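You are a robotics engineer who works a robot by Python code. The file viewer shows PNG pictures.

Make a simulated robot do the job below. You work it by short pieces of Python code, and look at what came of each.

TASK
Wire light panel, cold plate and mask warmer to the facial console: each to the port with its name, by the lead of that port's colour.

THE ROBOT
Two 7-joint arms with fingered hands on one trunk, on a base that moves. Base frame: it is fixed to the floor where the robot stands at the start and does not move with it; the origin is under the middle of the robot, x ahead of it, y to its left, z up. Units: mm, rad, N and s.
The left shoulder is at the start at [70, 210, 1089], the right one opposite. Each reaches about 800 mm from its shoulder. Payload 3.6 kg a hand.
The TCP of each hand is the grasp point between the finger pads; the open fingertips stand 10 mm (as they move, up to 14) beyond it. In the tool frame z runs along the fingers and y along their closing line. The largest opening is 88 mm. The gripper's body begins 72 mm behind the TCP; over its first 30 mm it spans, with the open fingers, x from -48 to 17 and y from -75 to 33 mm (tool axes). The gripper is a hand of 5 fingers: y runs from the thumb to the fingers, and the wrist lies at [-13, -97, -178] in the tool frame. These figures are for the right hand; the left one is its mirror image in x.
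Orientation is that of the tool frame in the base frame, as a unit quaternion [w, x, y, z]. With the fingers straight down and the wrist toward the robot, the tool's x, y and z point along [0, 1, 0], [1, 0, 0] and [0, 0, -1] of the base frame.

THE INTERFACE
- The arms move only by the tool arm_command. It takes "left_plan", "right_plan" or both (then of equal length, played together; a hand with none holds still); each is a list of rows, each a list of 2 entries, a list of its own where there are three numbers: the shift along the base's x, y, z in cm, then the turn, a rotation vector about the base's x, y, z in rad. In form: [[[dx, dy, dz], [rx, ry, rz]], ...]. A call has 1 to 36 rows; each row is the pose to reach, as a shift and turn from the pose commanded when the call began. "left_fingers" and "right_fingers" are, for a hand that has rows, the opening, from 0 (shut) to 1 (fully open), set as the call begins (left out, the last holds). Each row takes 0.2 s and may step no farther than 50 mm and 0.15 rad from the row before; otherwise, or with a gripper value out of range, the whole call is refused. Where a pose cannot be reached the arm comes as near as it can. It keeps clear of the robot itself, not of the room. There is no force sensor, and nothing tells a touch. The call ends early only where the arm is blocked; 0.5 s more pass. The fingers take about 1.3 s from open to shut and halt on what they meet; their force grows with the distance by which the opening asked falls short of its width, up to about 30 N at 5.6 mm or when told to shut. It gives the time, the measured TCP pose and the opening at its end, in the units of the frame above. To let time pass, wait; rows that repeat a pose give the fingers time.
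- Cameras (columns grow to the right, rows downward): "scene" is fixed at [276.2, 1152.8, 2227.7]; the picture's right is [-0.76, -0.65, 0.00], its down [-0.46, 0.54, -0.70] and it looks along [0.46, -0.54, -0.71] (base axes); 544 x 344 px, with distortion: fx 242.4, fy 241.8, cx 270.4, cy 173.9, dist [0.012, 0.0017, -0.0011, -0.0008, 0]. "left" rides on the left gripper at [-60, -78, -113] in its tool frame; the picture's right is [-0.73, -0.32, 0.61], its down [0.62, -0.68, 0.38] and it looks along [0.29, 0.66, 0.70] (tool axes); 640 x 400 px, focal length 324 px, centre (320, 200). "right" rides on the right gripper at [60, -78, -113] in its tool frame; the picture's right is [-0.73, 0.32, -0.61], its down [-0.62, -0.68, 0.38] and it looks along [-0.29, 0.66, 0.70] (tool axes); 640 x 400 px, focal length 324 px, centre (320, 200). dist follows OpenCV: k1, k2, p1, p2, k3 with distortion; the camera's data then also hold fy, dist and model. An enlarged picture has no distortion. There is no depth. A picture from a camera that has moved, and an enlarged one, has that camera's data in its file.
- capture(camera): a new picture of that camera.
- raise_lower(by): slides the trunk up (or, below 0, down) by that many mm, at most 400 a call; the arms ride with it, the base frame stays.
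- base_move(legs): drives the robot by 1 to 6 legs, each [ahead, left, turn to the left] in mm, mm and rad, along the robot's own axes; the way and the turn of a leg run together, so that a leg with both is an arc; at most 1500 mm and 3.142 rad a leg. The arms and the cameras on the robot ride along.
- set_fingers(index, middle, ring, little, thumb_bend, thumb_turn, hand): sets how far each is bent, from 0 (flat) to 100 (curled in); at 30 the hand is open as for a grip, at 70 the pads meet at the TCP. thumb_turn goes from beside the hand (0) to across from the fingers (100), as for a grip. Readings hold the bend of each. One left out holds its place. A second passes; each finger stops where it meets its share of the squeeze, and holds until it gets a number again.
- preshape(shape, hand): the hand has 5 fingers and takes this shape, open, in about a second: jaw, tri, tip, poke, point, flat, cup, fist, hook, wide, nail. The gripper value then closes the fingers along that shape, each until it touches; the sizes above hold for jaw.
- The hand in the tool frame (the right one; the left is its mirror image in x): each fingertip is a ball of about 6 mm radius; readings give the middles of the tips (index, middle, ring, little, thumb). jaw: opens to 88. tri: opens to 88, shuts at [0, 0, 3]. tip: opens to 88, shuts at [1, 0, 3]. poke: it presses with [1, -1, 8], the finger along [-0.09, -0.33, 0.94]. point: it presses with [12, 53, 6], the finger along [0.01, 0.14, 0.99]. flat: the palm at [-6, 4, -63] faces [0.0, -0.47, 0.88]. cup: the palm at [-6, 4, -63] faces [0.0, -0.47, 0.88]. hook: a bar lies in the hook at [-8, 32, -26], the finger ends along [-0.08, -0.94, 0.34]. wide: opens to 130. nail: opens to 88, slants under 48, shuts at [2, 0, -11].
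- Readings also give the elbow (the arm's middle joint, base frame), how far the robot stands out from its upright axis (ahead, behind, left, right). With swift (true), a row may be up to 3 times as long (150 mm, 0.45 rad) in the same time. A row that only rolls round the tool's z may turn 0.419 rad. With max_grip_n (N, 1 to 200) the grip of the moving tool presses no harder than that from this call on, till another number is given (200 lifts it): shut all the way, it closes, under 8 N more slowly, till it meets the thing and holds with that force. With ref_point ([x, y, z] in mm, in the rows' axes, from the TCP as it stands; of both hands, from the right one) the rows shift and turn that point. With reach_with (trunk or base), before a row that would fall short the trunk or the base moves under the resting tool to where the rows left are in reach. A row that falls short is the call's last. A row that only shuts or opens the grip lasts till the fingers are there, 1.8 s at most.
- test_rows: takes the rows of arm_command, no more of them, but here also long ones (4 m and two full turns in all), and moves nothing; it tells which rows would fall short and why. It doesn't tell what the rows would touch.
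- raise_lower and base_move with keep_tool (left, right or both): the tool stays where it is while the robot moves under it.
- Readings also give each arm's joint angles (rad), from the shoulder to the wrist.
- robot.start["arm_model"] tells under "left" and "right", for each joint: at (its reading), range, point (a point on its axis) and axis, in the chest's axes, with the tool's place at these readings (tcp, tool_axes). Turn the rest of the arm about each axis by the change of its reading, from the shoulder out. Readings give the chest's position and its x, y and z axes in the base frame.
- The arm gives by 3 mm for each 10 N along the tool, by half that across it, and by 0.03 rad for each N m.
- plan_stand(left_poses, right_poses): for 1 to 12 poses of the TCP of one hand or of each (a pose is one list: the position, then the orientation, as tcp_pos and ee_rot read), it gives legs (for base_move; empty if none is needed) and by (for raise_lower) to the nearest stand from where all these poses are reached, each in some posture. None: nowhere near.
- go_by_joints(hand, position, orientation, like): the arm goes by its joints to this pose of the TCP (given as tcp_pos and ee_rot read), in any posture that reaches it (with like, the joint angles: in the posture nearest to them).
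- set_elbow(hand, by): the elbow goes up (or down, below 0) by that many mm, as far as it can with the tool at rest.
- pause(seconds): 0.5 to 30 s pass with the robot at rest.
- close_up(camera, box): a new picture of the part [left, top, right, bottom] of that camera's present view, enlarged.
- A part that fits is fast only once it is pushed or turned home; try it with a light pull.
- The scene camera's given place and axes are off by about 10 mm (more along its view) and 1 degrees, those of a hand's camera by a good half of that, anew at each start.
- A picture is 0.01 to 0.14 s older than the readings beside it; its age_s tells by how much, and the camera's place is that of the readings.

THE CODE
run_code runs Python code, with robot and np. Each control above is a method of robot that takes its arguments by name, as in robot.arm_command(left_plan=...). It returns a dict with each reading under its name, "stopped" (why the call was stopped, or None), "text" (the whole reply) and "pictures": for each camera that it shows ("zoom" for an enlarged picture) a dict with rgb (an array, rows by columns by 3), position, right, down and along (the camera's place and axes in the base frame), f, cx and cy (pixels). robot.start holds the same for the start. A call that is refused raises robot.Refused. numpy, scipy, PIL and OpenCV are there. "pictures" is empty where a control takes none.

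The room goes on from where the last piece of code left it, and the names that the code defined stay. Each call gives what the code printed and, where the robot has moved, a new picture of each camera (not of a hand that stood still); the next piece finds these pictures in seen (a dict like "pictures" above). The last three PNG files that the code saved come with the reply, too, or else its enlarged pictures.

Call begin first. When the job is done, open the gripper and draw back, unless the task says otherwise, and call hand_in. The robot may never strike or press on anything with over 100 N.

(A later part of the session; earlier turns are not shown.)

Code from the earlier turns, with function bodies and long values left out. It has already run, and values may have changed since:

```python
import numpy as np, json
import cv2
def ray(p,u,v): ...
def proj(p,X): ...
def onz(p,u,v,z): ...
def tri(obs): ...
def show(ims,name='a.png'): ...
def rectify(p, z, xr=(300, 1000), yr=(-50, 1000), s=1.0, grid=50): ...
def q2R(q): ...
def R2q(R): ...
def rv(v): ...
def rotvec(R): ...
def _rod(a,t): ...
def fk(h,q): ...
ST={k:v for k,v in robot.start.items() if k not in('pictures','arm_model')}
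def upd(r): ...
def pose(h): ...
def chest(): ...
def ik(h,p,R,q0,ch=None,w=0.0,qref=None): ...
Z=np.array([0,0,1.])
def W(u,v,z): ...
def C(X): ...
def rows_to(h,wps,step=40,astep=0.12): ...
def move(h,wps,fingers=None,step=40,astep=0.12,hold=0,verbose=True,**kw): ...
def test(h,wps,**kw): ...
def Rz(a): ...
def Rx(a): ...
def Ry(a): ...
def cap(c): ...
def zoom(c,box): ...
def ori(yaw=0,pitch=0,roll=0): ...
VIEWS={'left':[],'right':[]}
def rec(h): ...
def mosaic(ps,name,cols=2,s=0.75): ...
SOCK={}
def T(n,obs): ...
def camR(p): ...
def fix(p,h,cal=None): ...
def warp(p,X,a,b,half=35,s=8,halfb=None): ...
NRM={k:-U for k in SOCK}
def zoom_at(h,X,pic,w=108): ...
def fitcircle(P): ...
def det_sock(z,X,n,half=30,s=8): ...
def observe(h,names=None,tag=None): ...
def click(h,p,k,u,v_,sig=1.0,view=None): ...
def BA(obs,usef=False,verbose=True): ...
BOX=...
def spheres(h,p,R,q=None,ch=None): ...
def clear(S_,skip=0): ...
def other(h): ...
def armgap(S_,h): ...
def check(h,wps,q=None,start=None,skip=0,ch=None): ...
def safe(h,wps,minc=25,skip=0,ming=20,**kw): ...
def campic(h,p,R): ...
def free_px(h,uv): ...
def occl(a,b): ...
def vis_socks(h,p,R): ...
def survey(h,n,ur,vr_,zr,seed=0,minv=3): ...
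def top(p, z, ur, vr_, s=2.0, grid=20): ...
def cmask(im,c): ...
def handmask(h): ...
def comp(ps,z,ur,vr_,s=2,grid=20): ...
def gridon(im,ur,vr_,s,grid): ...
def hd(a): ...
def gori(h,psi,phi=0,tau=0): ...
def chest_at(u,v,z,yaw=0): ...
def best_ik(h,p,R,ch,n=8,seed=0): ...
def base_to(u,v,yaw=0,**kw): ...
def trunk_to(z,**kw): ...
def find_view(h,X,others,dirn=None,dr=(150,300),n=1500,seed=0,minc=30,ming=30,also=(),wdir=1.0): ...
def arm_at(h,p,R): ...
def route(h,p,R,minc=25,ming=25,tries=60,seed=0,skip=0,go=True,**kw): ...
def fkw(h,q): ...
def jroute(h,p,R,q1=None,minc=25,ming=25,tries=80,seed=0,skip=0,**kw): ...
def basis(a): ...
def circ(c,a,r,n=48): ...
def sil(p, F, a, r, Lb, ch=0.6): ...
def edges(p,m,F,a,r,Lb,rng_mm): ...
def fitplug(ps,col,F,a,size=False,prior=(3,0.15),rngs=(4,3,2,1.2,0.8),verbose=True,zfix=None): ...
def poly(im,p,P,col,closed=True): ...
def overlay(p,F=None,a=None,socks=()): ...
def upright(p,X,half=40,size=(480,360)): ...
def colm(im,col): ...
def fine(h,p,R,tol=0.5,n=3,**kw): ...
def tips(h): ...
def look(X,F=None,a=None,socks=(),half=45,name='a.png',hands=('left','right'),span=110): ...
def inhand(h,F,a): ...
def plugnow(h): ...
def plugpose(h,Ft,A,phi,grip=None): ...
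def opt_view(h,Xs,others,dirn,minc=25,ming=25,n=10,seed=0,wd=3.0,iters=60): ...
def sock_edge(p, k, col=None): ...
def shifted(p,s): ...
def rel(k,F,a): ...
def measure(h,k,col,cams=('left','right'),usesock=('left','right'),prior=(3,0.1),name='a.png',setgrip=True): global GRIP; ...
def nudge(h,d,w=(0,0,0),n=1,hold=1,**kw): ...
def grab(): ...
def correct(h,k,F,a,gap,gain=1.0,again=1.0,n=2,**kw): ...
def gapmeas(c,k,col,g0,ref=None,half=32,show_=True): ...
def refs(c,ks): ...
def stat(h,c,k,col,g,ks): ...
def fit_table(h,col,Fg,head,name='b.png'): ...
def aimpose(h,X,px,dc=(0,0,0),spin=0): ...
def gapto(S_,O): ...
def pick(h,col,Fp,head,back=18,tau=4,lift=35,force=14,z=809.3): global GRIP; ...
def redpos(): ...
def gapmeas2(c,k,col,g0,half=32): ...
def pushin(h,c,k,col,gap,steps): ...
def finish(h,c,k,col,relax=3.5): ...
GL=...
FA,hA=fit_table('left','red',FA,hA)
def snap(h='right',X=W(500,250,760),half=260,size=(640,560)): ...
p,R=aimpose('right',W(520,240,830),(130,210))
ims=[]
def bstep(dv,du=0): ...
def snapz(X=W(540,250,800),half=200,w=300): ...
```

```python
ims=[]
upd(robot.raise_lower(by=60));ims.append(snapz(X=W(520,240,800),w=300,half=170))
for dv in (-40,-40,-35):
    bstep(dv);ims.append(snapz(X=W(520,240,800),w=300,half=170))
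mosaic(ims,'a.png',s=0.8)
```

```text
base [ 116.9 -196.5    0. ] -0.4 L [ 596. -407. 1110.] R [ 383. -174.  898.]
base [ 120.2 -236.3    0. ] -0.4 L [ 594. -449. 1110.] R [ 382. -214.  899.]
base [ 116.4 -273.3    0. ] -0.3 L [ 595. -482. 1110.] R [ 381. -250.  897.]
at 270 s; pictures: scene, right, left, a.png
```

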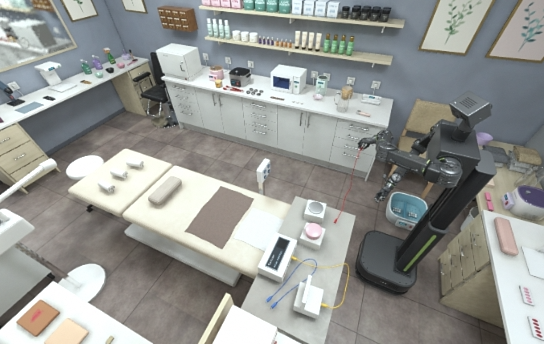

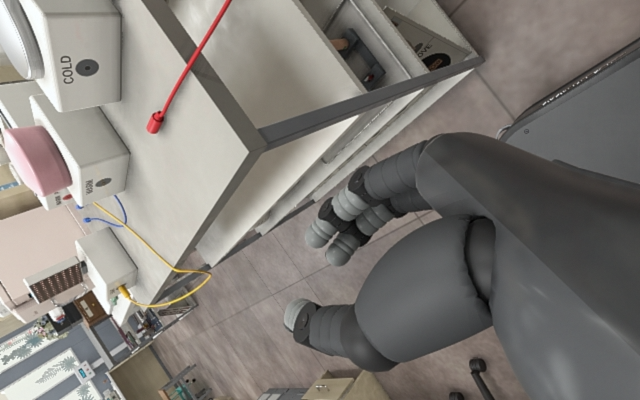

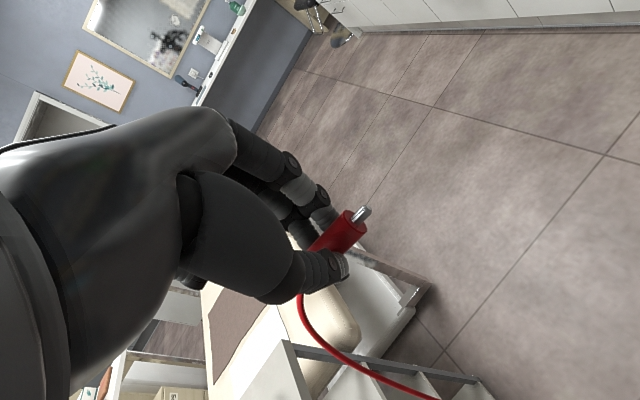

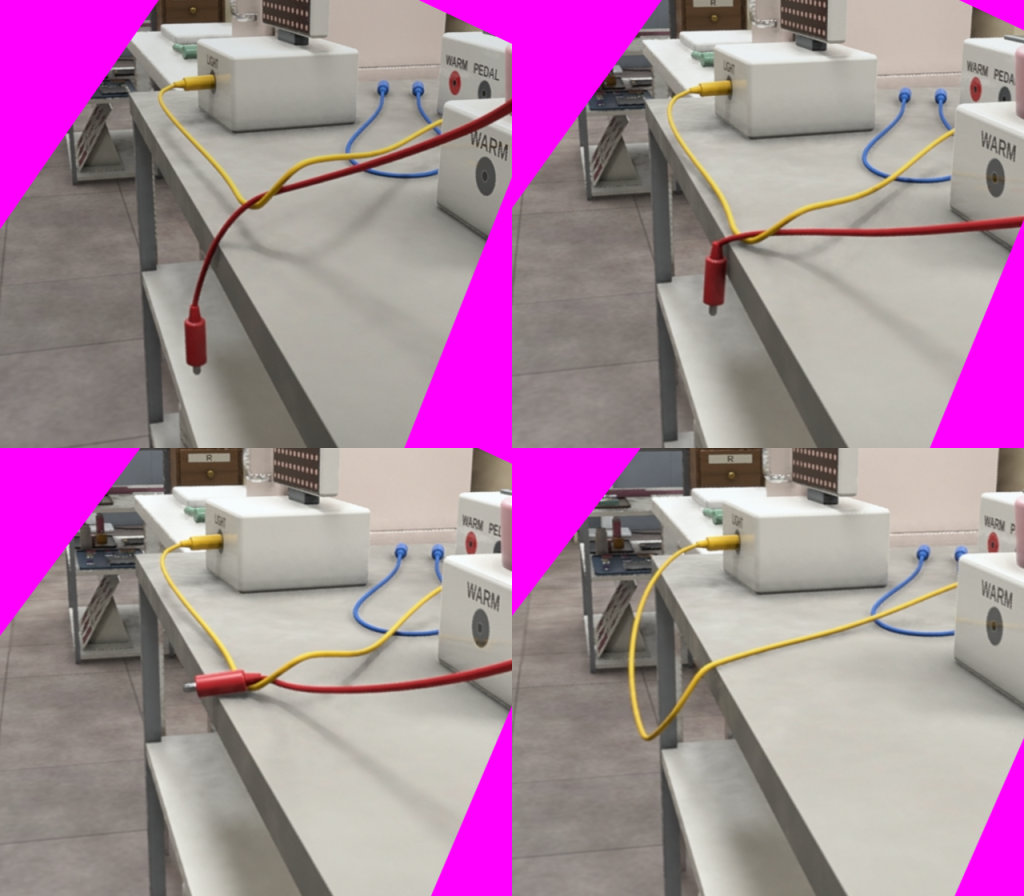

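```python
fr=fix(cap('right'),'right');print('B',C(onz(fr,153,124,807)))
wps=[(W(595,-450,1300),gori('left',-105,-40,5)),(W(585,-280,1450),gori('left',-100,-60,5)),(W(575,-120,1520),gori('left',-95,-70,5))]
print(check('left',wps));test('left',wps)
for w_ in wps:
    r=safe('left',[w_],step=18,astep=0.07,hold=1)
    if not r or np.linalg.norm(pose('left')[0]-w_[0])>10: break
show(zoom('scene',[270,90,440,320])['rgb'],'a.png')
```

```text
B [616.26  -9.82 807.  ]
{'clear': (373.8, 'remote', 2), 'ikerr': np.float64(25.9), 'gap': 160, 'q': array([ 1.409,  1.033, -0.833,  2.493,  0.302, -1.269,  1.232])}
left hand would fall short: row 13, 14, 15, 16 (row 13: joint 4, 6 at its end (1 is at the shoulder); short by 12.0 mm and 0.017 rad; the last pose is in reach with the trunk moved by -50.0 mm; with reach_with the robot looks for a place from which the rows are in reach)
left at uvz [ 593.4 -452.1 1300.8] err [-1.  -2.4  0.8] aerr 0.005 w 8.2 q [ 2.03 -0.11 -1.95  1.92  0.5  -1.42  2.15]
left at uvz [ 587.1 -278.8 1450.1] err [1.7 1.7 0.1] aerr 0.005 w 8.1 q [ 2.66  0.26 -2.25  2.43  0.39 -1.42  2.48]
NOT MOVED left {'clear': (492.8, 'remote', 1), 'ikerr': np.float64(27.2), 'gap': 311, 'q': array([ 1.406,  1.032, -0.832,  2.493,  0.304, -1.27 ,  1.23 ])}
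at 278 s; pictures: scene, left, a.png
```

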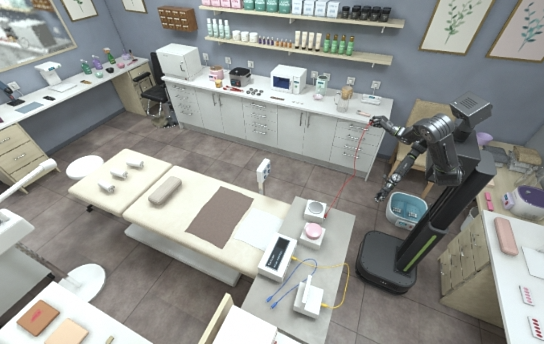

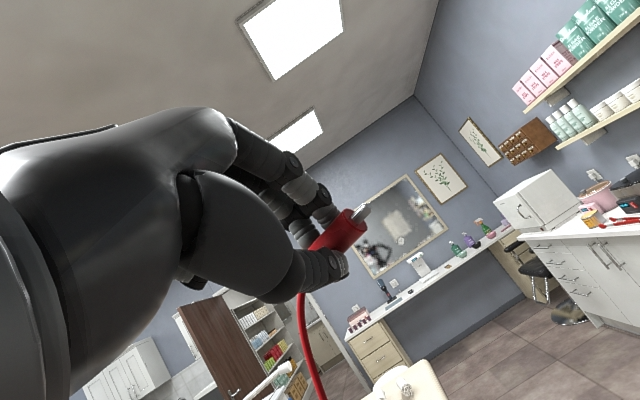

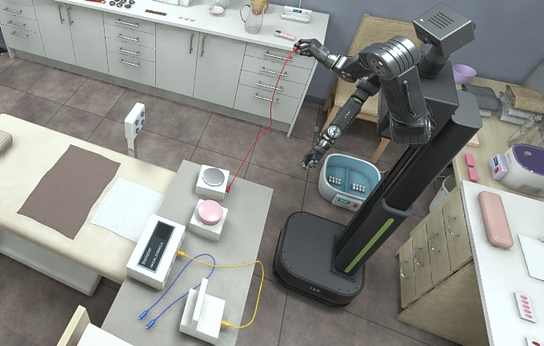

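```python
base_to(40,-130,keep_tool='left');print(np.round(ST['left_joint angles'],2),C(ST['left_elbow']))
r=upd(robot.set_elbow(hand='left',by=-300));print(np.round(ST['left_joint angles'],2),C(ST['left_elbow']))
trunk_to(1310,keep_tool='left');print(np.round(ST['left_joint angles'],2),C(ST['left_elbow']),ST['left_width'])
```

```text
base [  39.8 -126.6    0. ] -0.1 L [ 587. -280. 1450.] R [ 306. -108.  900.]
[ 2.46 -0.13 -2.16  1.82  0.52 -1.27  2.37] [ 311.014   16.929 1612.7  ]
[ 2.19  0.   -1.92  1.82  0.35 -1.41  2.07] [ 365.187   57.467 1563.8  ]
chest z 1310.1 L [ 586. -280. 1450.] R [ 305. -107.  820.]
[ 2.3   0.05 -1.82  1.72  0.49 -1.29  1.92] [ 346.613   69.243 1511.8  ] 9.6
at 285 s; pictures: scene, right
```

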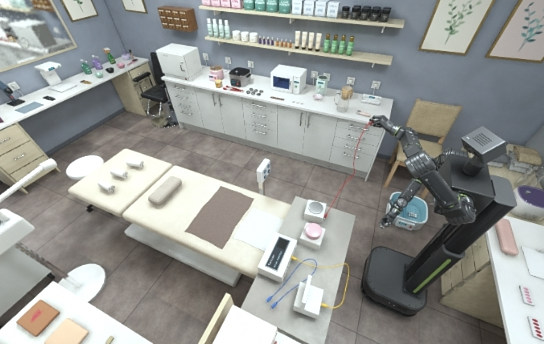

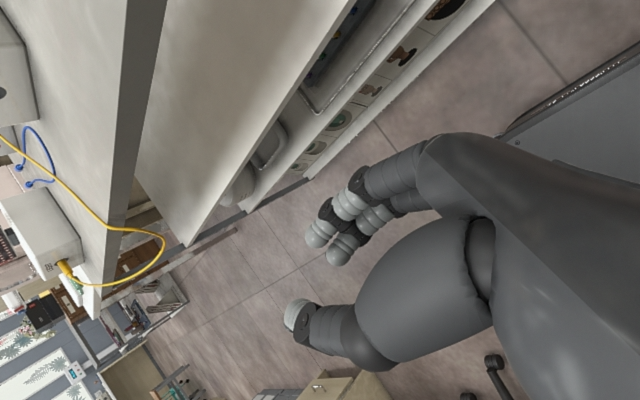

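```python
r=safe('left',[(W(585,-120,1510),gori('left',-95,-70,5))],step=15,astep=0.07,hold=1)
r=upd(robot.set_elbow(hand='left',by=-300));print(np.round(ST['left_joint angles'],2),C(ST['left_elbow']))
base_to(50,30,keep_tool='left');print(np.round(ST['left_joint angles'],2),C(ST['left_elbow']))
lay=[arm_at('left',W(560,v_,z_),gori('left',-90,ph,5)) for v_,z_,ph in [(-30,1600,-70),(400,1600,-70),(200,1300,-40),(30,1000,0)]]+[arm_at('left',*plugpose('left',SOCK['dWARM']+NRM['dWARM']*g_,-NRM['dWARM'],30,GL)) for g_ in(0,60)]
cabR=np.array([[*W(u_,v_,z_),50] for u_ in (470,560) for v_ in (0,100,200,300,400) for z_ in (830,950)])
vsR=opt_view('right',[W(620,181,840),W(560,420,820),W(560,0,820)],lay+[cabR],W(-0.45,-1,0.3),n=12,seed=2,wd=3)
for c in vsR[:4]: print([proj(campic('right',c[1],c[2]),X).round(0) for X in [SOCK['dWARM'],W(560,420,820),W(560,0,820),W(560,420,1000)]])
```

```text
left at uvz [ 584.4 -119.5 1510.2] err [-0.7  0.3  0.2] aerr 0.003 w 8.2 q [ 2.42  0.5  -1.89  2.05  0.34 -1.28  1.9 ]
[ 1.88  0.51 -1.31  2.05  0.17 -1.41  1.41] [ 376.265  208.567 1402.7  ]
base [51.7 27.5  0. ] -0.4 L [ 582. -123. 1510.] R [315.  48. 820.]
[ 2.35  0.01 -1.78  1.67  0.43 -1.41  1.88] [ 341.828  208.559 1519.6  ]
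1.3 tcp [439. -76. 858.] cam [ 490. -175.  958.] [ 0.2   0.74 -0.77  1.58 -1.54  0.87 -1.72] (29.0, 'table', 2)
1.35 tcp [468. -74. 875.] cam [ 503. -160.  993.] [ 0.83  0.89 -1.63  1.61 -1.19  0.41 -1.88] (29.0, 'table', 2)
1.48 tcp [420. -63. 806.] cam [ 406. -163.  917.] [ 0.52  0.82 -1.63  1.51 -2.21 -0.22 -1.14] (29.0, 'table', 2)
1.48 tcp [479. -92. 858.] cam [ 441. -158.  987.] [ 0.6   0.92 -1.44  1.64 -1.47  0.07 -2.37] (29.0, 'table', 2)
[array([-20., 118.]), array([ 32., 252.]), array([152.,  94.]), array([-173.,  361.])]
[array([ 43., 117.]), array([ 28., 250.]), array([223., 128.]), array([-214.,  326.])]
[array([ 61., 123.]), array([ 52., 272.]), array([170.,  88.]), array([-175.,  304.])]
[array([118., 117.]), array([ -5., 219.]), array([246., 174.]), array([-253.,  143.])]
at 295 s; pictures: scene, right, left
```

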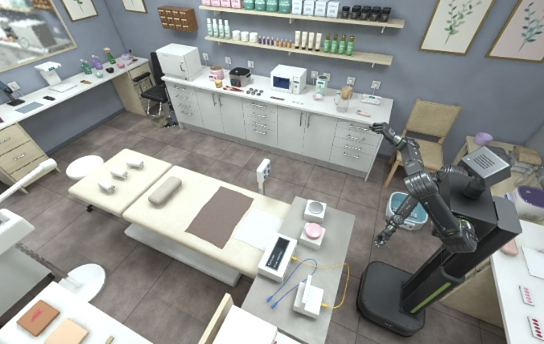

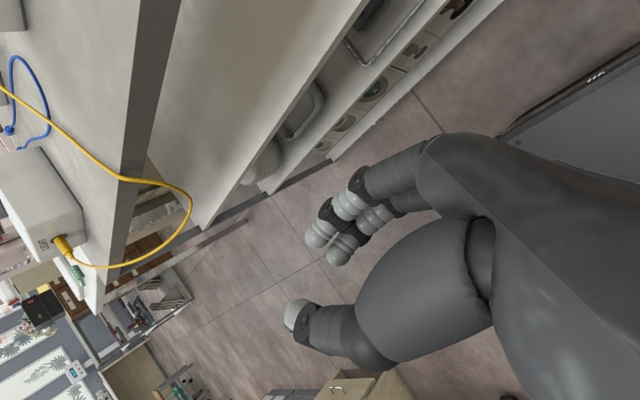

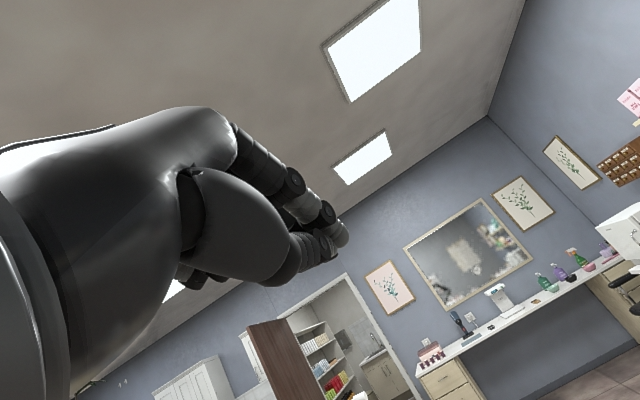

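```python
print(ST['left_width'],ST['left_fingertips'])
show(zoom('scene',[280,150,430,300])['rgb'],'a.png')
show(zoom('scene',[300,180,390,240])['rgb'],'b.png')
```

```text
0.0 [[-7.6, 2.1, 3.4], [8.4, 0.1, 2.7], [21.2, -4.0, -55.5], [31.5, -3.7, -60.7], [0.0, -0.1, 0.7]]
at 295 s; pictures: a.png, b.png
```

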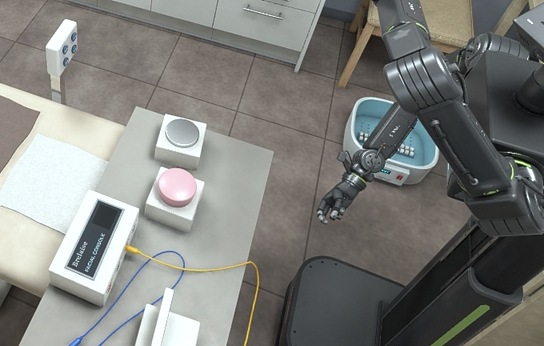

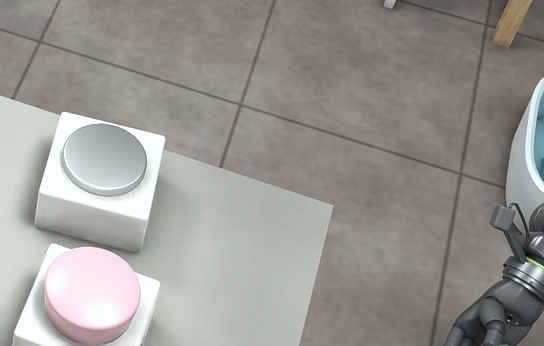

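```python
nudge('left',[0,0,0],left_fingers=0.25)
vsR=opt_view('right',[W(620,-230,0),W(620,-130,300),W(500,-350,0)],[arm_at('left',*pose('left'))],W(-0.3,-0.25,1),n=8,seed=2,wd=6)
r=jroute('right',vsR[0][1],vsR[0][2],vsR[0][4],minc=30,ming=30)
```

```text
4.52 tcp [ 419. -241.  586.] cam [ 412. -342.  696.] [ 0.41  0.3  -1.3   0.24 -1.01  0.55 -0.91] (113.6, 'table', 1)
4.55 tcp [ 415. -240.  587.] cam [ 409. -341.  698.] [ 0.41  0.39 -1.44  0.41 -1.    0.47 -0.79] (114.6, 'table', 1)
4.57 tcp [ 415. -242.  589.] cam [ 408. -343.  700.] [ 0.45  0.41 -1.66  0.45 -0.76  0.42 -0.83] (116.3, 'table', 1)
4.57 tcp [ 420. -242.  591.] cam [ 408. -343.  700.] [ 0.51  0.39 -1.91  0.45 -0.39  0.4  -0.92] (114.4, 'table', 1)
jroute 0 (61.3, 'table', 7) 263
right at uvz [ 416.7 -231.2  585.4] err [-4.9  8.9 -0.3] aerr 0.056 w 26.3 q [ 0.38  0.29 -1.12  0.25 -1.18  0.56 -0.96]
['right hand out of reach, approached as far as the arm can: row 16 (row 16: the arm is stretched; short by 10.0 mm and 0.052 rad)']
at 300 s; pictures: scene, right, left
```

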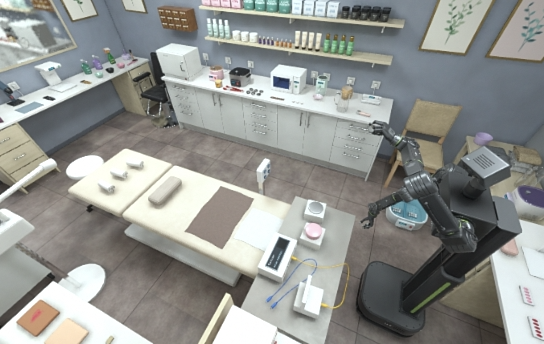

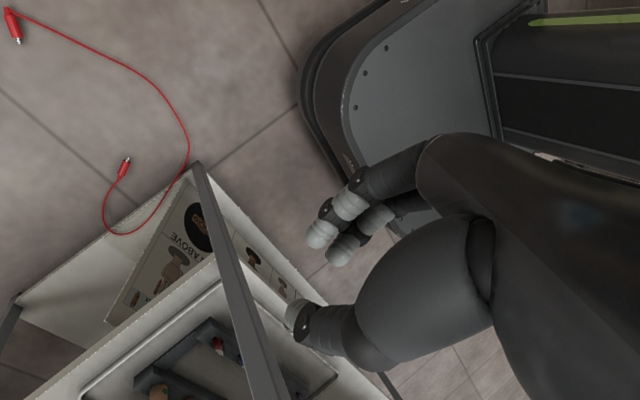

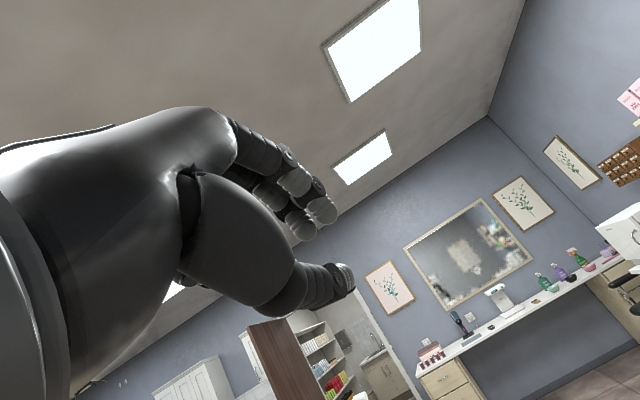

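```python
fr=fix(cap('right'),'right')
show(top(fr,7,(250,950),(-750,50),1.3,50),'a.png')
show(zoom('right',[0,0,240,260])['rgb'],'b.png')
print(C(onz(fr,124,168,7)),C(onz(fr,14,27,7)),ST['trunk travel left (down, up)'],ST['stands out'])
```

```text
[ 606.227 -194.042    7.   ] [ 564.42  -441.456    7.   ] [-846.0, 94.0] [553.0, 267.0, 267.0, 389.0]
at 300 s; pictures: a.png, b.png
```

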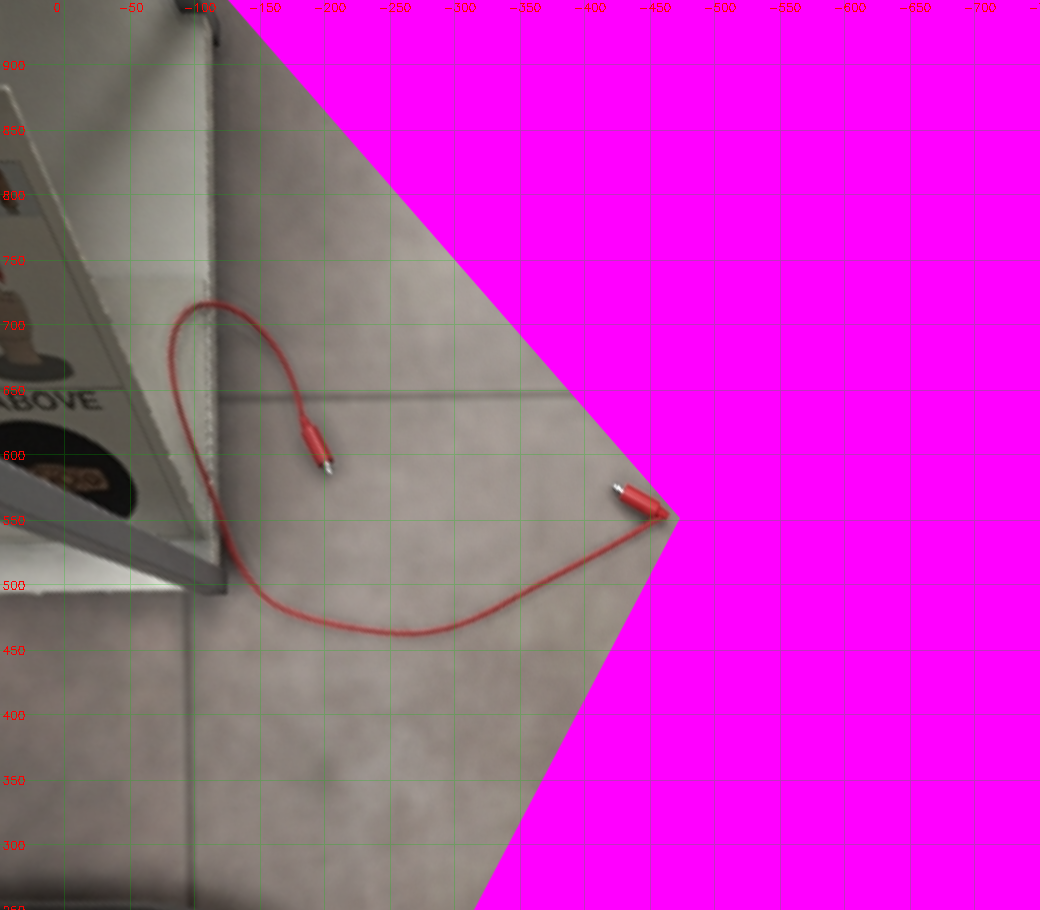

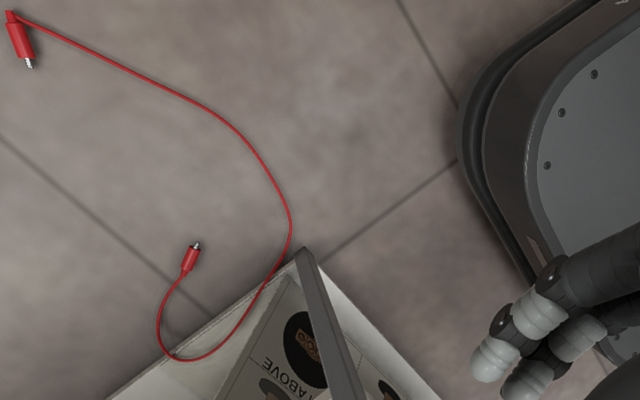

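```python
vb=[fix(p,'left') for p in VIEWS['left'] if free_px('left',proj(fix(p,'left'),W(800,640,807))) and not occl(fix(p,'left')['position'],W(790,640,830))]
show(comp(vb,807,(720,880),(560,720),4,20),'a.png')
pk=[fix(p,'left') for p in VIEWS['left']]
print(len(vb),len(pk));mosaic([pk[1],pk[2],pk[3],pk[17] if len(pk)>17 else pk[0]],'b.png',s=1)
for nm,Fb,hb in (('far',W(823,645,807),65),('near',W(785,662,807),62)):
  RG=gori('right',hb,0,4);PG=Fb-hd(hb)*18+Z*2
  for st in [(170,700,1280),(170,800,1250),(170,880,1250),(170,800,1330)]:
    ch=chest_at(*st);q,e=ik('right',PG,RG,[1.35,0.3,-2.2,1.4,-2.5,1.2,-0.7],ch=ch);S_=spheres('right',PG,RG,q,ch)
    print(nm,st,q.round(2),round(e,1),clear(S_,4),clear(S_,9))
```

```text
7 25
far (170, 700, 1280) [ 1.11  0.03 -1.85  0.66 -2.43  0.85 -1.49] 0.0 (-12.2, 'lpanel', 14) (-12.2, 'lpanel', 14)
far (170, 800, 1250) [ 1.35  0.3  -2.2   1.02 -2.27  0.74 -1.32] 0.0 (-7.2, 'lpanel', 14) (-7.2, 'lpanel', 14)
far (170, 880, 1250) [ 1.25  0.51 -1.96  1.04 -2.38  0.72 -1.53] 0.0 (-11.7, 'lpanel', 14) (-11.7, 'lpanel', 14)
far (170, 800, 1330) [ 1.04  0.14 -1.94  0.52 -2.35  0.6  -1.56] 0.0 (-9.9, 'lpanel', 14) (-9.9, 'lpanel', 14)
near (170, 700, 1280) [ 1.15  0.09 -1.96  0.93 -2.46  1.   -1.24] 0.0 (-23.4, 'lpanel', 14) (-23.4, 'lpanel', 14)
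near (170, 800, 1250) [ 1.39  0.33 -2.23  1.24 -2.37  0.88 -1.1 ] 0.0 (-17.4, 'lpanel', 14) (-17.4, 'lpanel', 14)
near (170, 880, 1250) [ 1.33  0.55 -2.11  1.28 -2.47  0.83 -1.24] 0.0 (-17.0, 'lpanel', 14) (-17.0, 'lpanel', 14)
near (170, 800, 1330) [ 1.12  0.23 -2.1   0.88 -2.47  0.77 -1.19] 0.0 (-14.1, 'lpanel', 14) (-14.1, 'lpanel', 14)
at 300 s; pictures: a.png, b.png
```

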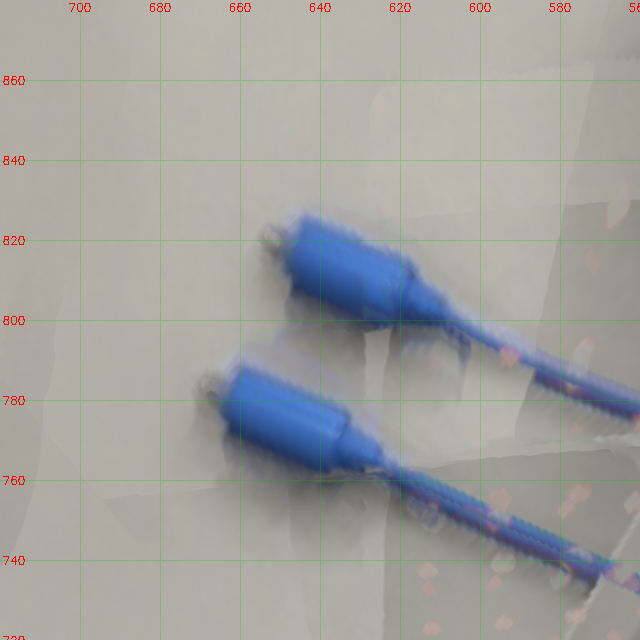

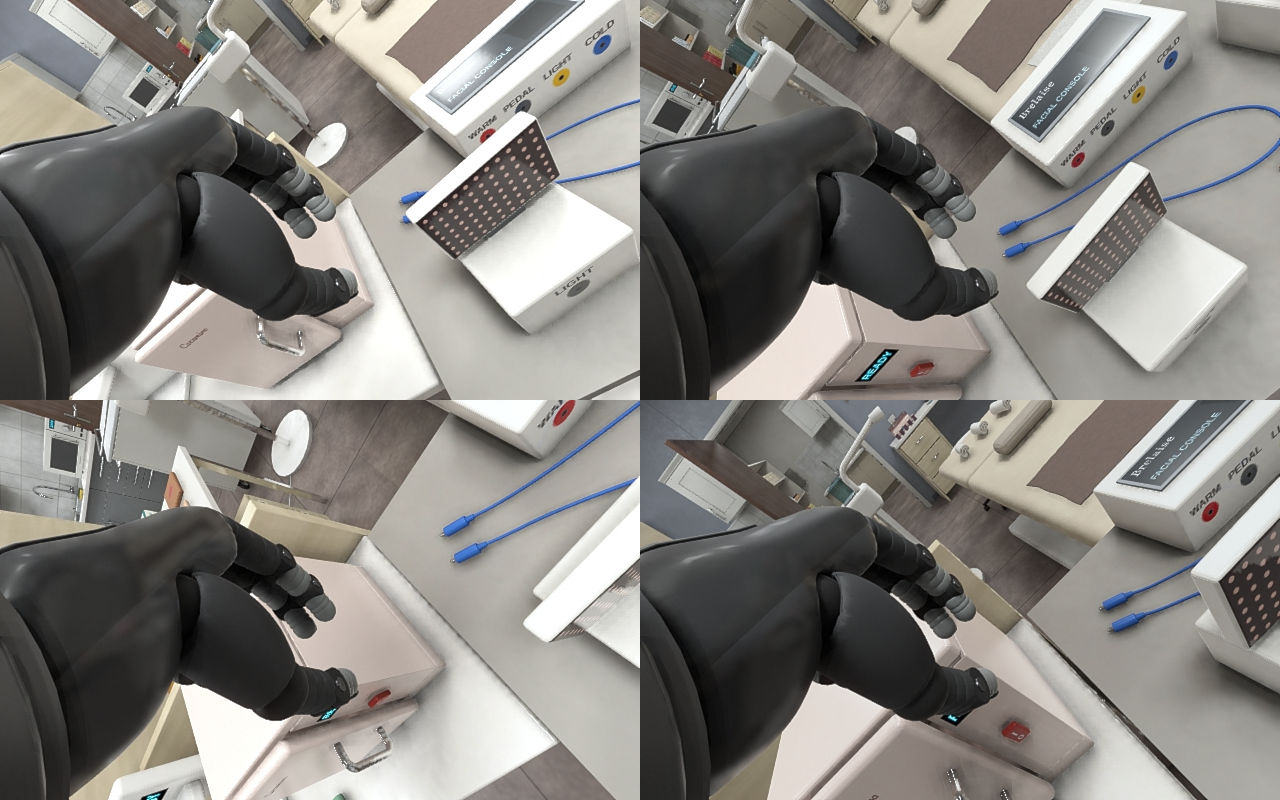

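```python
T('pink bottom corner',[(pk[0],398,200),(pk[2],351,351),(pk[3],444,263),(pk[17],453,345)])
T('pink top corner',[(pk[0],309,149),(pk[2],229,339)])
T('pink rear bottom',[(pk[3],354,161),(pk[17],363,233)])
HS=np.array([[0,18,-8,14],[0,-20,-8,14],[-10,20,-40,20],[0,-35,-52,24],[-14,-12,-88,42],[-13,-60,-130,45],[-13,-97,-178,62],[60,-78,-113,22],[30,-75,-130,25],[-32,12,-55,20],[5,20,-65,14]],float)
def spheres(h,p,R,q=None,ch=None):
    S_=HS.copy()
    if h=='left': S_[:,0]*=-1
    out=[np.r_[p+R@s[:3],s[3]] for s in S_]
    if q is not None:
        cp,cR=ch if ch is not None else chest();_,_,pts,_=fk(h,q);pts=pts@cR.T+cp
        for t in np.linspace(0,0.85,6): out.append(np.r_[pts[3]+(pts[5]-pts[3])*t,58 if t<0.1 else 45])
        for t in (0.4,0.7): out.append(np.r_[pts[1]+(pts[3]-pts[1])*t,60])
    return np.array(out)
for nm,Fb,hb in (('near',W(781,662,807),66),('far',W(818,646,807),66)):
 for psi in (46,54):
  RG=gori('right',psi,0,3);PG=Fb-hd(hb)*18+Z*2
  for st in [(170,700,1300),(170,800,1300),(170,900,1280)]:
    ch=chest_at(*st);q,e=ik('right',PG,RG,[1.35,0.3,-2.2,1.2,-2.4,1.0,-0.9],ch=ch);S_=spheres('right',PG,RG,q,ch)
    b=dict(BOX);BOX.clear();BOX.update({k_:v_ for k_,v_ in b.items() if k_=='lpanel'});c1=clear(S_,4);BOX.clear();BOX.update({k_:v_ for k_,v_ in b.items() if k_=='pink'});c2=clear(S_,4);BOX.clear();BOX.update(b)
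    print(nm,psi,st,q.round(2),round(e,1),c1,c2)
```

```text
pink bottom corner [702.4 785.8 775.2] [1.7, 1.5, 2.4, 1.1]
pink top corner [ 701.6  783.6 1008.8] [2.3, 2.3]
pink rear bottom [926.  783.6 806. ] [4.8, 4.8]
near 46 (170, 700, 1300) [ 1.06 -0.08 -1.89  0.61 -2.42  1.09 -1.17] 0.0 (9.9, 'lpanel', 16) (14.4, 'pink', 7)
near 46 (170, 800, 1300) [ 1.22  0.18 -2.17  0.93 -2.28  0.98 -1.01] 0.0 (15.1, 'lpanel', 16) (14.4, 'pink', 7)
near 46 (170, 900, 1280) [ 1.31  0.43 -2.22  1.11 -2.32  0.89 -1.04] 0.0 (16.9, 'lpanel', 6) (14.4, 'pink', 7)
near 54 (170, 700, 1300) [ 1.09 -0.01 -1.93  0.74 -2.44  1.04 -1.2 ] 0.0 (-1.4, 'lpanel', 16) (17.9, 'pink', 7)
near 54 (170, 800, 1300) [ 1.24  0.22 -2.21  1.   -2.34  0.9  -1.06] 0.0 (3.1, 'lpanel', 6) (17.9, 'pink', 7)
near 54 (170, 900, 1280) [ 1.31  0.48 -2.21  1.15 -2.4   0.82 -1.11] 0.0 (3.1, 'lpanel', 6) (17.9, 'pink', 7)
far 46 (170, 700, 1300) [ 1.   -0.22 -1.64  0.19 -2.53  0.91 -1.42] 8.8 (9.2, 'lpanel', 16) (30.4, 'pink', 7)
far 46 (170, 800, 1300) [ 1.16  0.09 -2.14  0.61 -2.16  0.87 -1.24] 0.0 (20.0, 'lpanel', 15) (30.4, 'pink', 7)
far 46 (170, 900, 1280) [ 1.23  0.37 -2.09  0.84 -2.25  0.82 -1.27] 0.0 (21.7, 'lpanel', 16) (30.4, 'pink', 7)
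far 54 (170, 700, 1300) [ 0.99 -0.21 -1.58  0.19 -2.59  0.83 -1.55] 1.6 (4.5, 'lpanel', 16) (33.9, 'pink', 7)
far 54 (170, 800, 1300) [ 1.18  0.15 -2.16  0.72 -2.22  0.79 -1.28] 0.0 (10.2, 'lpanel', 16) (33.9, 'pink', 7)
far 54 (170, 900, 1280) [ 1.23  0.42 -2.08  0.89 -2.3   0.74 -1.35] 0.0 (10.8, 'lpanel', 16) (33.9, 'pink', 7)
at 300 s; pictures: none, as the robot has not moved
```

```python
BOX['pink']=([698,781,700],[960,1150,1012]);BOX['door']=([640,830,760],[700,1150,1010])
qR=np.array([1.55,0.75,-1.9,1.95,-2.0,0.55,-1.6]);p,R=fkw('right',qR);print('R',C(p),C(R[:,2]))
qL2=np.array([1.1,1.35,-0.9,2.0,0.5,-0.3,0.9]);p2,R2=fkw('left',qL2);print('L',C(p2),C(R2[:,2]))
a_=jroute('left',p2,R2,qL2,minc=40,ming=40,tries=60)
pm,Rm=fkw('right',np.array([0.5,0.75,-1.5,1.5,-1.4,0.4,-1.3]));print(C(pm))
b_=jroute('right',p,R,qR,minc=40,ming=40,tries=100)
print(C(ST['left_elbow']),C(ST['right_elbow']))
```

```text
R [ 528.441    4.262 1052.515] [-0.272  0.591 -0.759]
L [ 644.565  308.393 1337.694] [ 0.817 -0.223 -0.532]
jroute 0 (354.7, 'lpanel', 6) 279
left at uvz [ 644.2  309.2 1336. ] err [-0.6  0.7 -1.7] aerr 0.003 w 22.8 q [ 2.01  1.38 -1.92  2.01 -0.06 -0.26  1.59]
[390.567 -37.317 778.232]
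jroute 7 (68.5, 'table', 9) 309
right at uvz [ 529.7    6.9 1053. ] err [0.5 2.8 0.5] aerr 0.012 w 26.3 q [ 1.2   0.78 -1.46  1.95 -2.02  0.8  -1.79]
[ 200.271  532.631 1337.   ] [ 341.003 -383.135 1225.3  ]
at 312 s; pictures: scene, right, left
```

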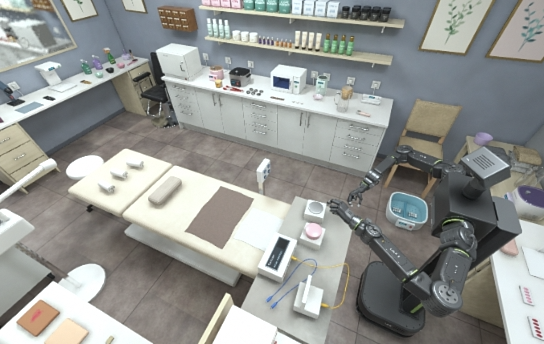

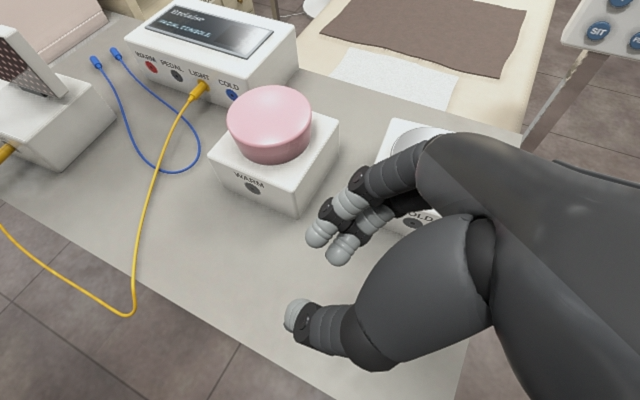

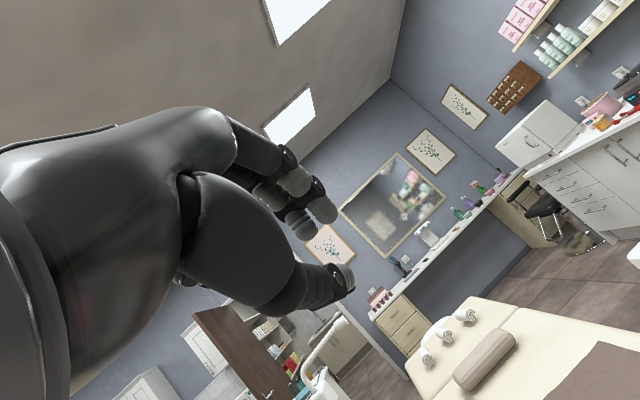

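```python
a_=safe('right',[(W(600,-160,1160),gori('right',50,5,3))],hold=1,fingers=0.34)
if a_:
    base_to(60,890)
    print(ST['stands out'])
```

```text
right at uvz [ 598.2 -161.  1159.8] err [-1.5 -1.5 -0.2] aerr 0.009 w 30.8 q [ 2.    0.7  -2.01  1.86 -1.86  1.42 -1.27]
base [ 48.7 889.9   0. ] 0.3 L [ 644. 1180. 1335.] R [ 603.  709. 1161.]
[617.0, 267.0, 577.0, 458.0]
at 320 s; pictures: scene, right, left
```

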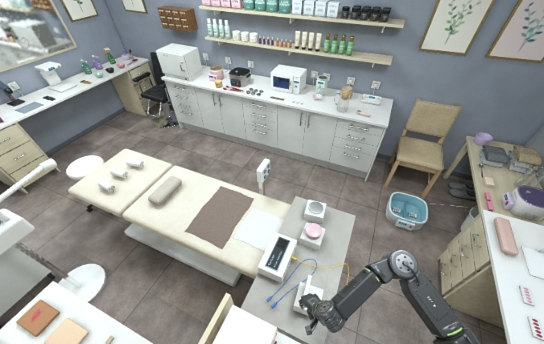

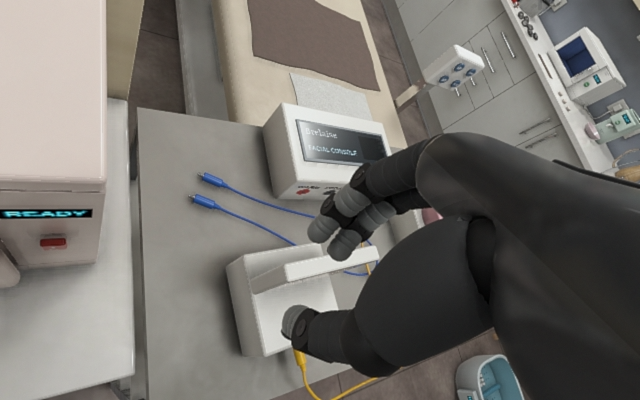

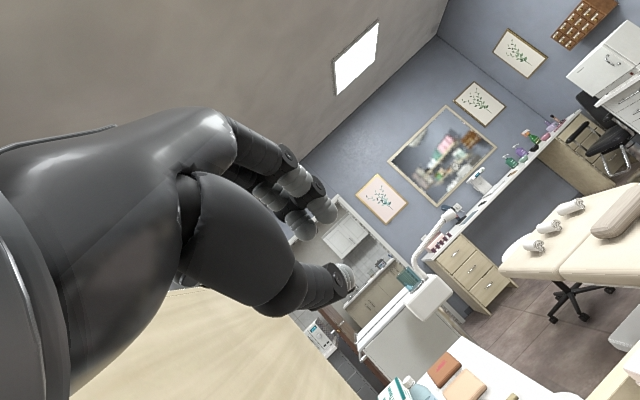

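```python
base_to(170,895,keep_tool='both')
BOX['desk2top']=([690,1150,700],[1100,1800,1100]);BOX['part']=([900,780,0],[1000,1900,1500])
Fn,hn=fit_table('right','blue',W(781,662,807),66)
PSI=47;RG=gori('right',PSI,0,3);PG=Fn-hd(hn)*18+Z*2
oth=[arm_at('right',PG+Z*dz,RG) for dz in (0,120,240,330)]
vs=opt_view('left',[W(690,660,985),W(780,650,850)],oth,W(-0.55,1,0.45),n=10,seed=1,wd=2,minc=50,ming=40)
```

```text
base [172.3 893.8   0. ] 0.2 L [ 644. 1180. 1336.] R [ 601.  707. 1161.]
plug F [779.7 661.5 807. ] head 64.8 elev -0.0 r,L 7.0 30.0 n [63] med 0.29 inl 0.54
0.59 tcp [ 717.  821. 1086.] cam [ 574.  862. 1102.] [ 1.16  0.48 -1.59  1.88 -0.16 -0.74  1.1 ] (54.0, 'pink', 1)
0.82 tcp [ 609.  777. 1089.] cam [ 583.  923. 1106.] [ 1.73  0.36 -2.11  1.95  0.33 -0.05 -0.19] (82.0, 'door', 1)
0.83 tcp [ 669.  823. 1091.] cam [ 572.  933. 1061.] [ 0.93  0.62 -1.38  1.92  0.08 -0.13  0.06] (62.2, 'door', 1)
0.98 tcp [ 638.  811. 1106.] cam [ 611.  956. 1080.] [ 1.25  0.64 -1.67  1.93 -0.8   0.13  0.49] (54.0, 'door', 7)
at 323 s; pictures: scene, b.png
```

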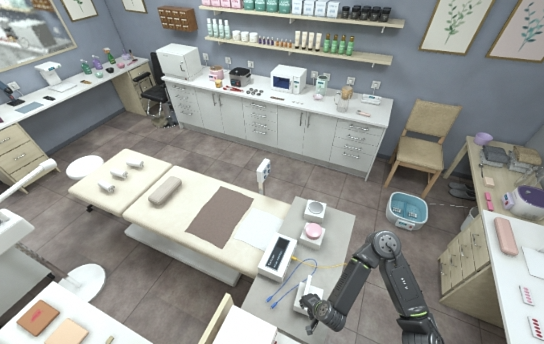

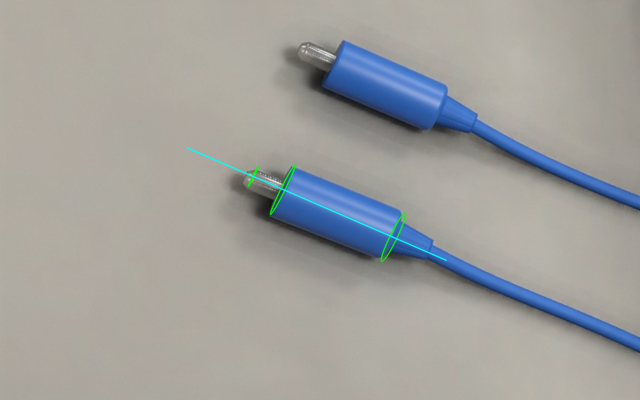

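```python
test('right',[(PG+Z*300,RG),(PG,RG)])
a_=safe('right',[(PG+Z*260,RG)],hold=1,minc=15)
b_=jroute('left',vs[2][1],vs[2][2],vs[2][4],minc=40,ming=30)
a_=safe('right',[(PG+Z*90,RG)],hold=1,minc=12,step=25)
print(C(ST['right_elbow']))
Fn,hn=fit_table('right','blue',Fn,hn)
show(upright(fix(cap('left'),'left'),W(690,660,960),170,(800,640))['rgb'],'a.png')
```

```text
every row is in reach
right at uvz [ 773.7  645.4 1068.7] err [ 1.5  0.7 -0.3] aerr 0.002 w 30.9 q [ 1.9   0.66 -2.27  1.66 -2.05  1.16 -1.2 ]
jroute 0 (62.2, 'door', 1) 103
left at uvz [ 668.1  823.  1091. ] err [-0.7  0.1 -0.5] aerr 0.004 w 22.8 q [ 1.07  0.64 -1.55  1.94 -0.59 -0.18  0.8 ]
right at uvz [772.4 646.  897.3] err [ 0.1  0.9 -1.7] aerr 0.002 w 30.9 q [ 1.48  0.56 -2.22  1.4  -2.32  1.02 -1.04]
[ 515.512  545.435 1264.9  ]
plug F [780.2 662.5 807. ] head 66.3 elev 0.1 r,L 7.0 30.0 n [63] med 0.19 inl 0.59
at 333 s; pictures: scene, right, left, b.png, a.png
```

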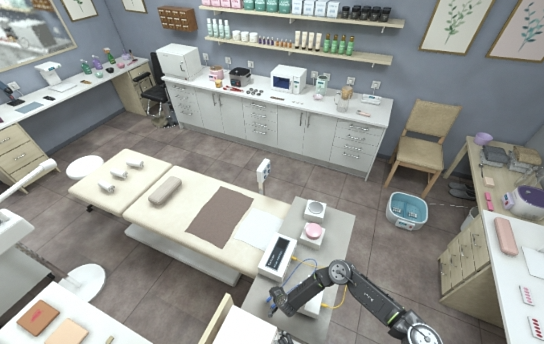

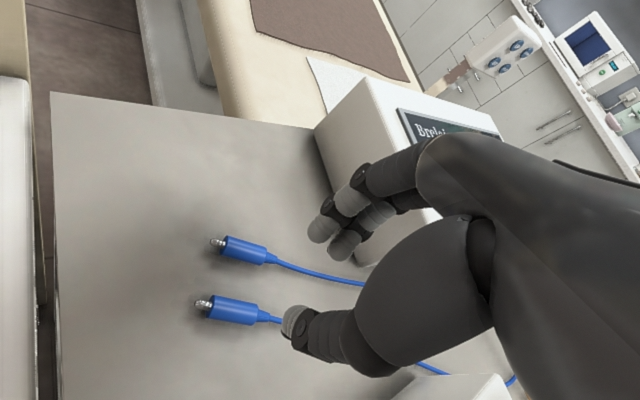

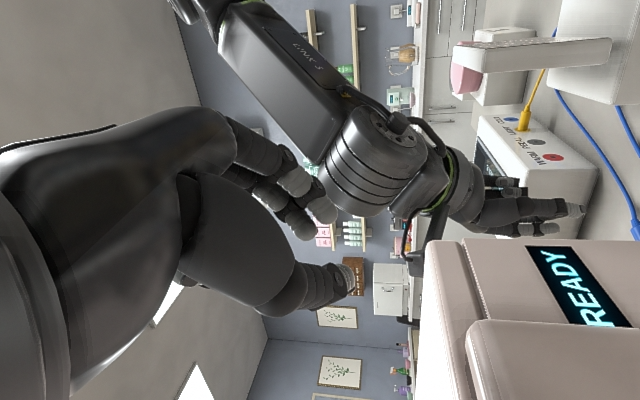

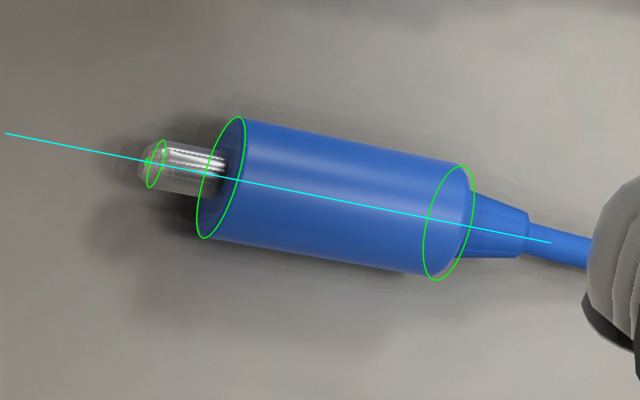

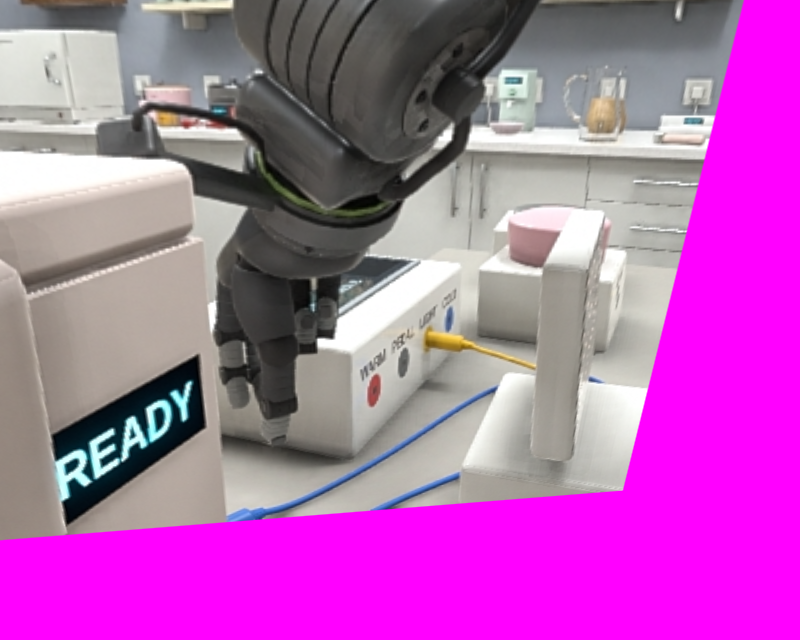

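```python
r=upd(robot.set_elbow(hand='right',by=60));print(np.round(ST['right_joint angles'],2),C(ST['right_elbow']))
PG=Fn-hd(hn)*18;PG[2]=808.8
c=check('right',[(PG,RG)],skip=4);print(c)
S_=spheres('right',PG,RG,c['q']);cc=C(S_[:,:3]);lo,hi=map(np.array,BOX['lpanel']);print((np.linalg.norm(np.maximum(np.maximum(lo-cc,cc-hi),0),axis=1)-S_[:,3]).round(0))
move('right',[(PG+Z*35,RG)],step=12,hold=1);print(C(ST['right_elbow']))
p_=upright(fix(cap('left'),'left'),W(690,660,980),170,(800,640));im=p_['rgb'].copy()
for s in spheres('right',*pose('right'),ST['right_joint angles']):
    uv=proj(p_,s[:3]);cv2.circle(im,(int(uv[0]),int(uv[1])),int(p_['f']*s[3]/((s[:3]-p_['position'])@p_['along'])),(0,255,0),1)
show(im,'a.png')
```

```text
[ 1.62  0.43 -2.5   1.4  -2.2   0.87 -0.89] [ 531.575  579.32  1296.3  ]
{'clear': (15.3, 'lpanel', 6), 'ikerr': np.float64(0.0), 'gap': 58, 'q': array([ 1.35 ,  0.312, -2.499,  1.06 , -2.222,  0.749, -0.877])}
[120.  97. 107.  78.  58.  33.  15. 128.  95.  86. 123. 194. 161. 116.  76.  43.  24. 330. 256.]
right at uvz [773.4 646.5 844. ] err [0.2 0.5 0.2] aerr 0.005 w 30.9 q [ 1.43  0.43 -2.37  1.23 -2.28  0.87 -0.94]
[ 523.029  577.089 1242.4  ]
at 335 s; pictures: scene, right, a.png
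```

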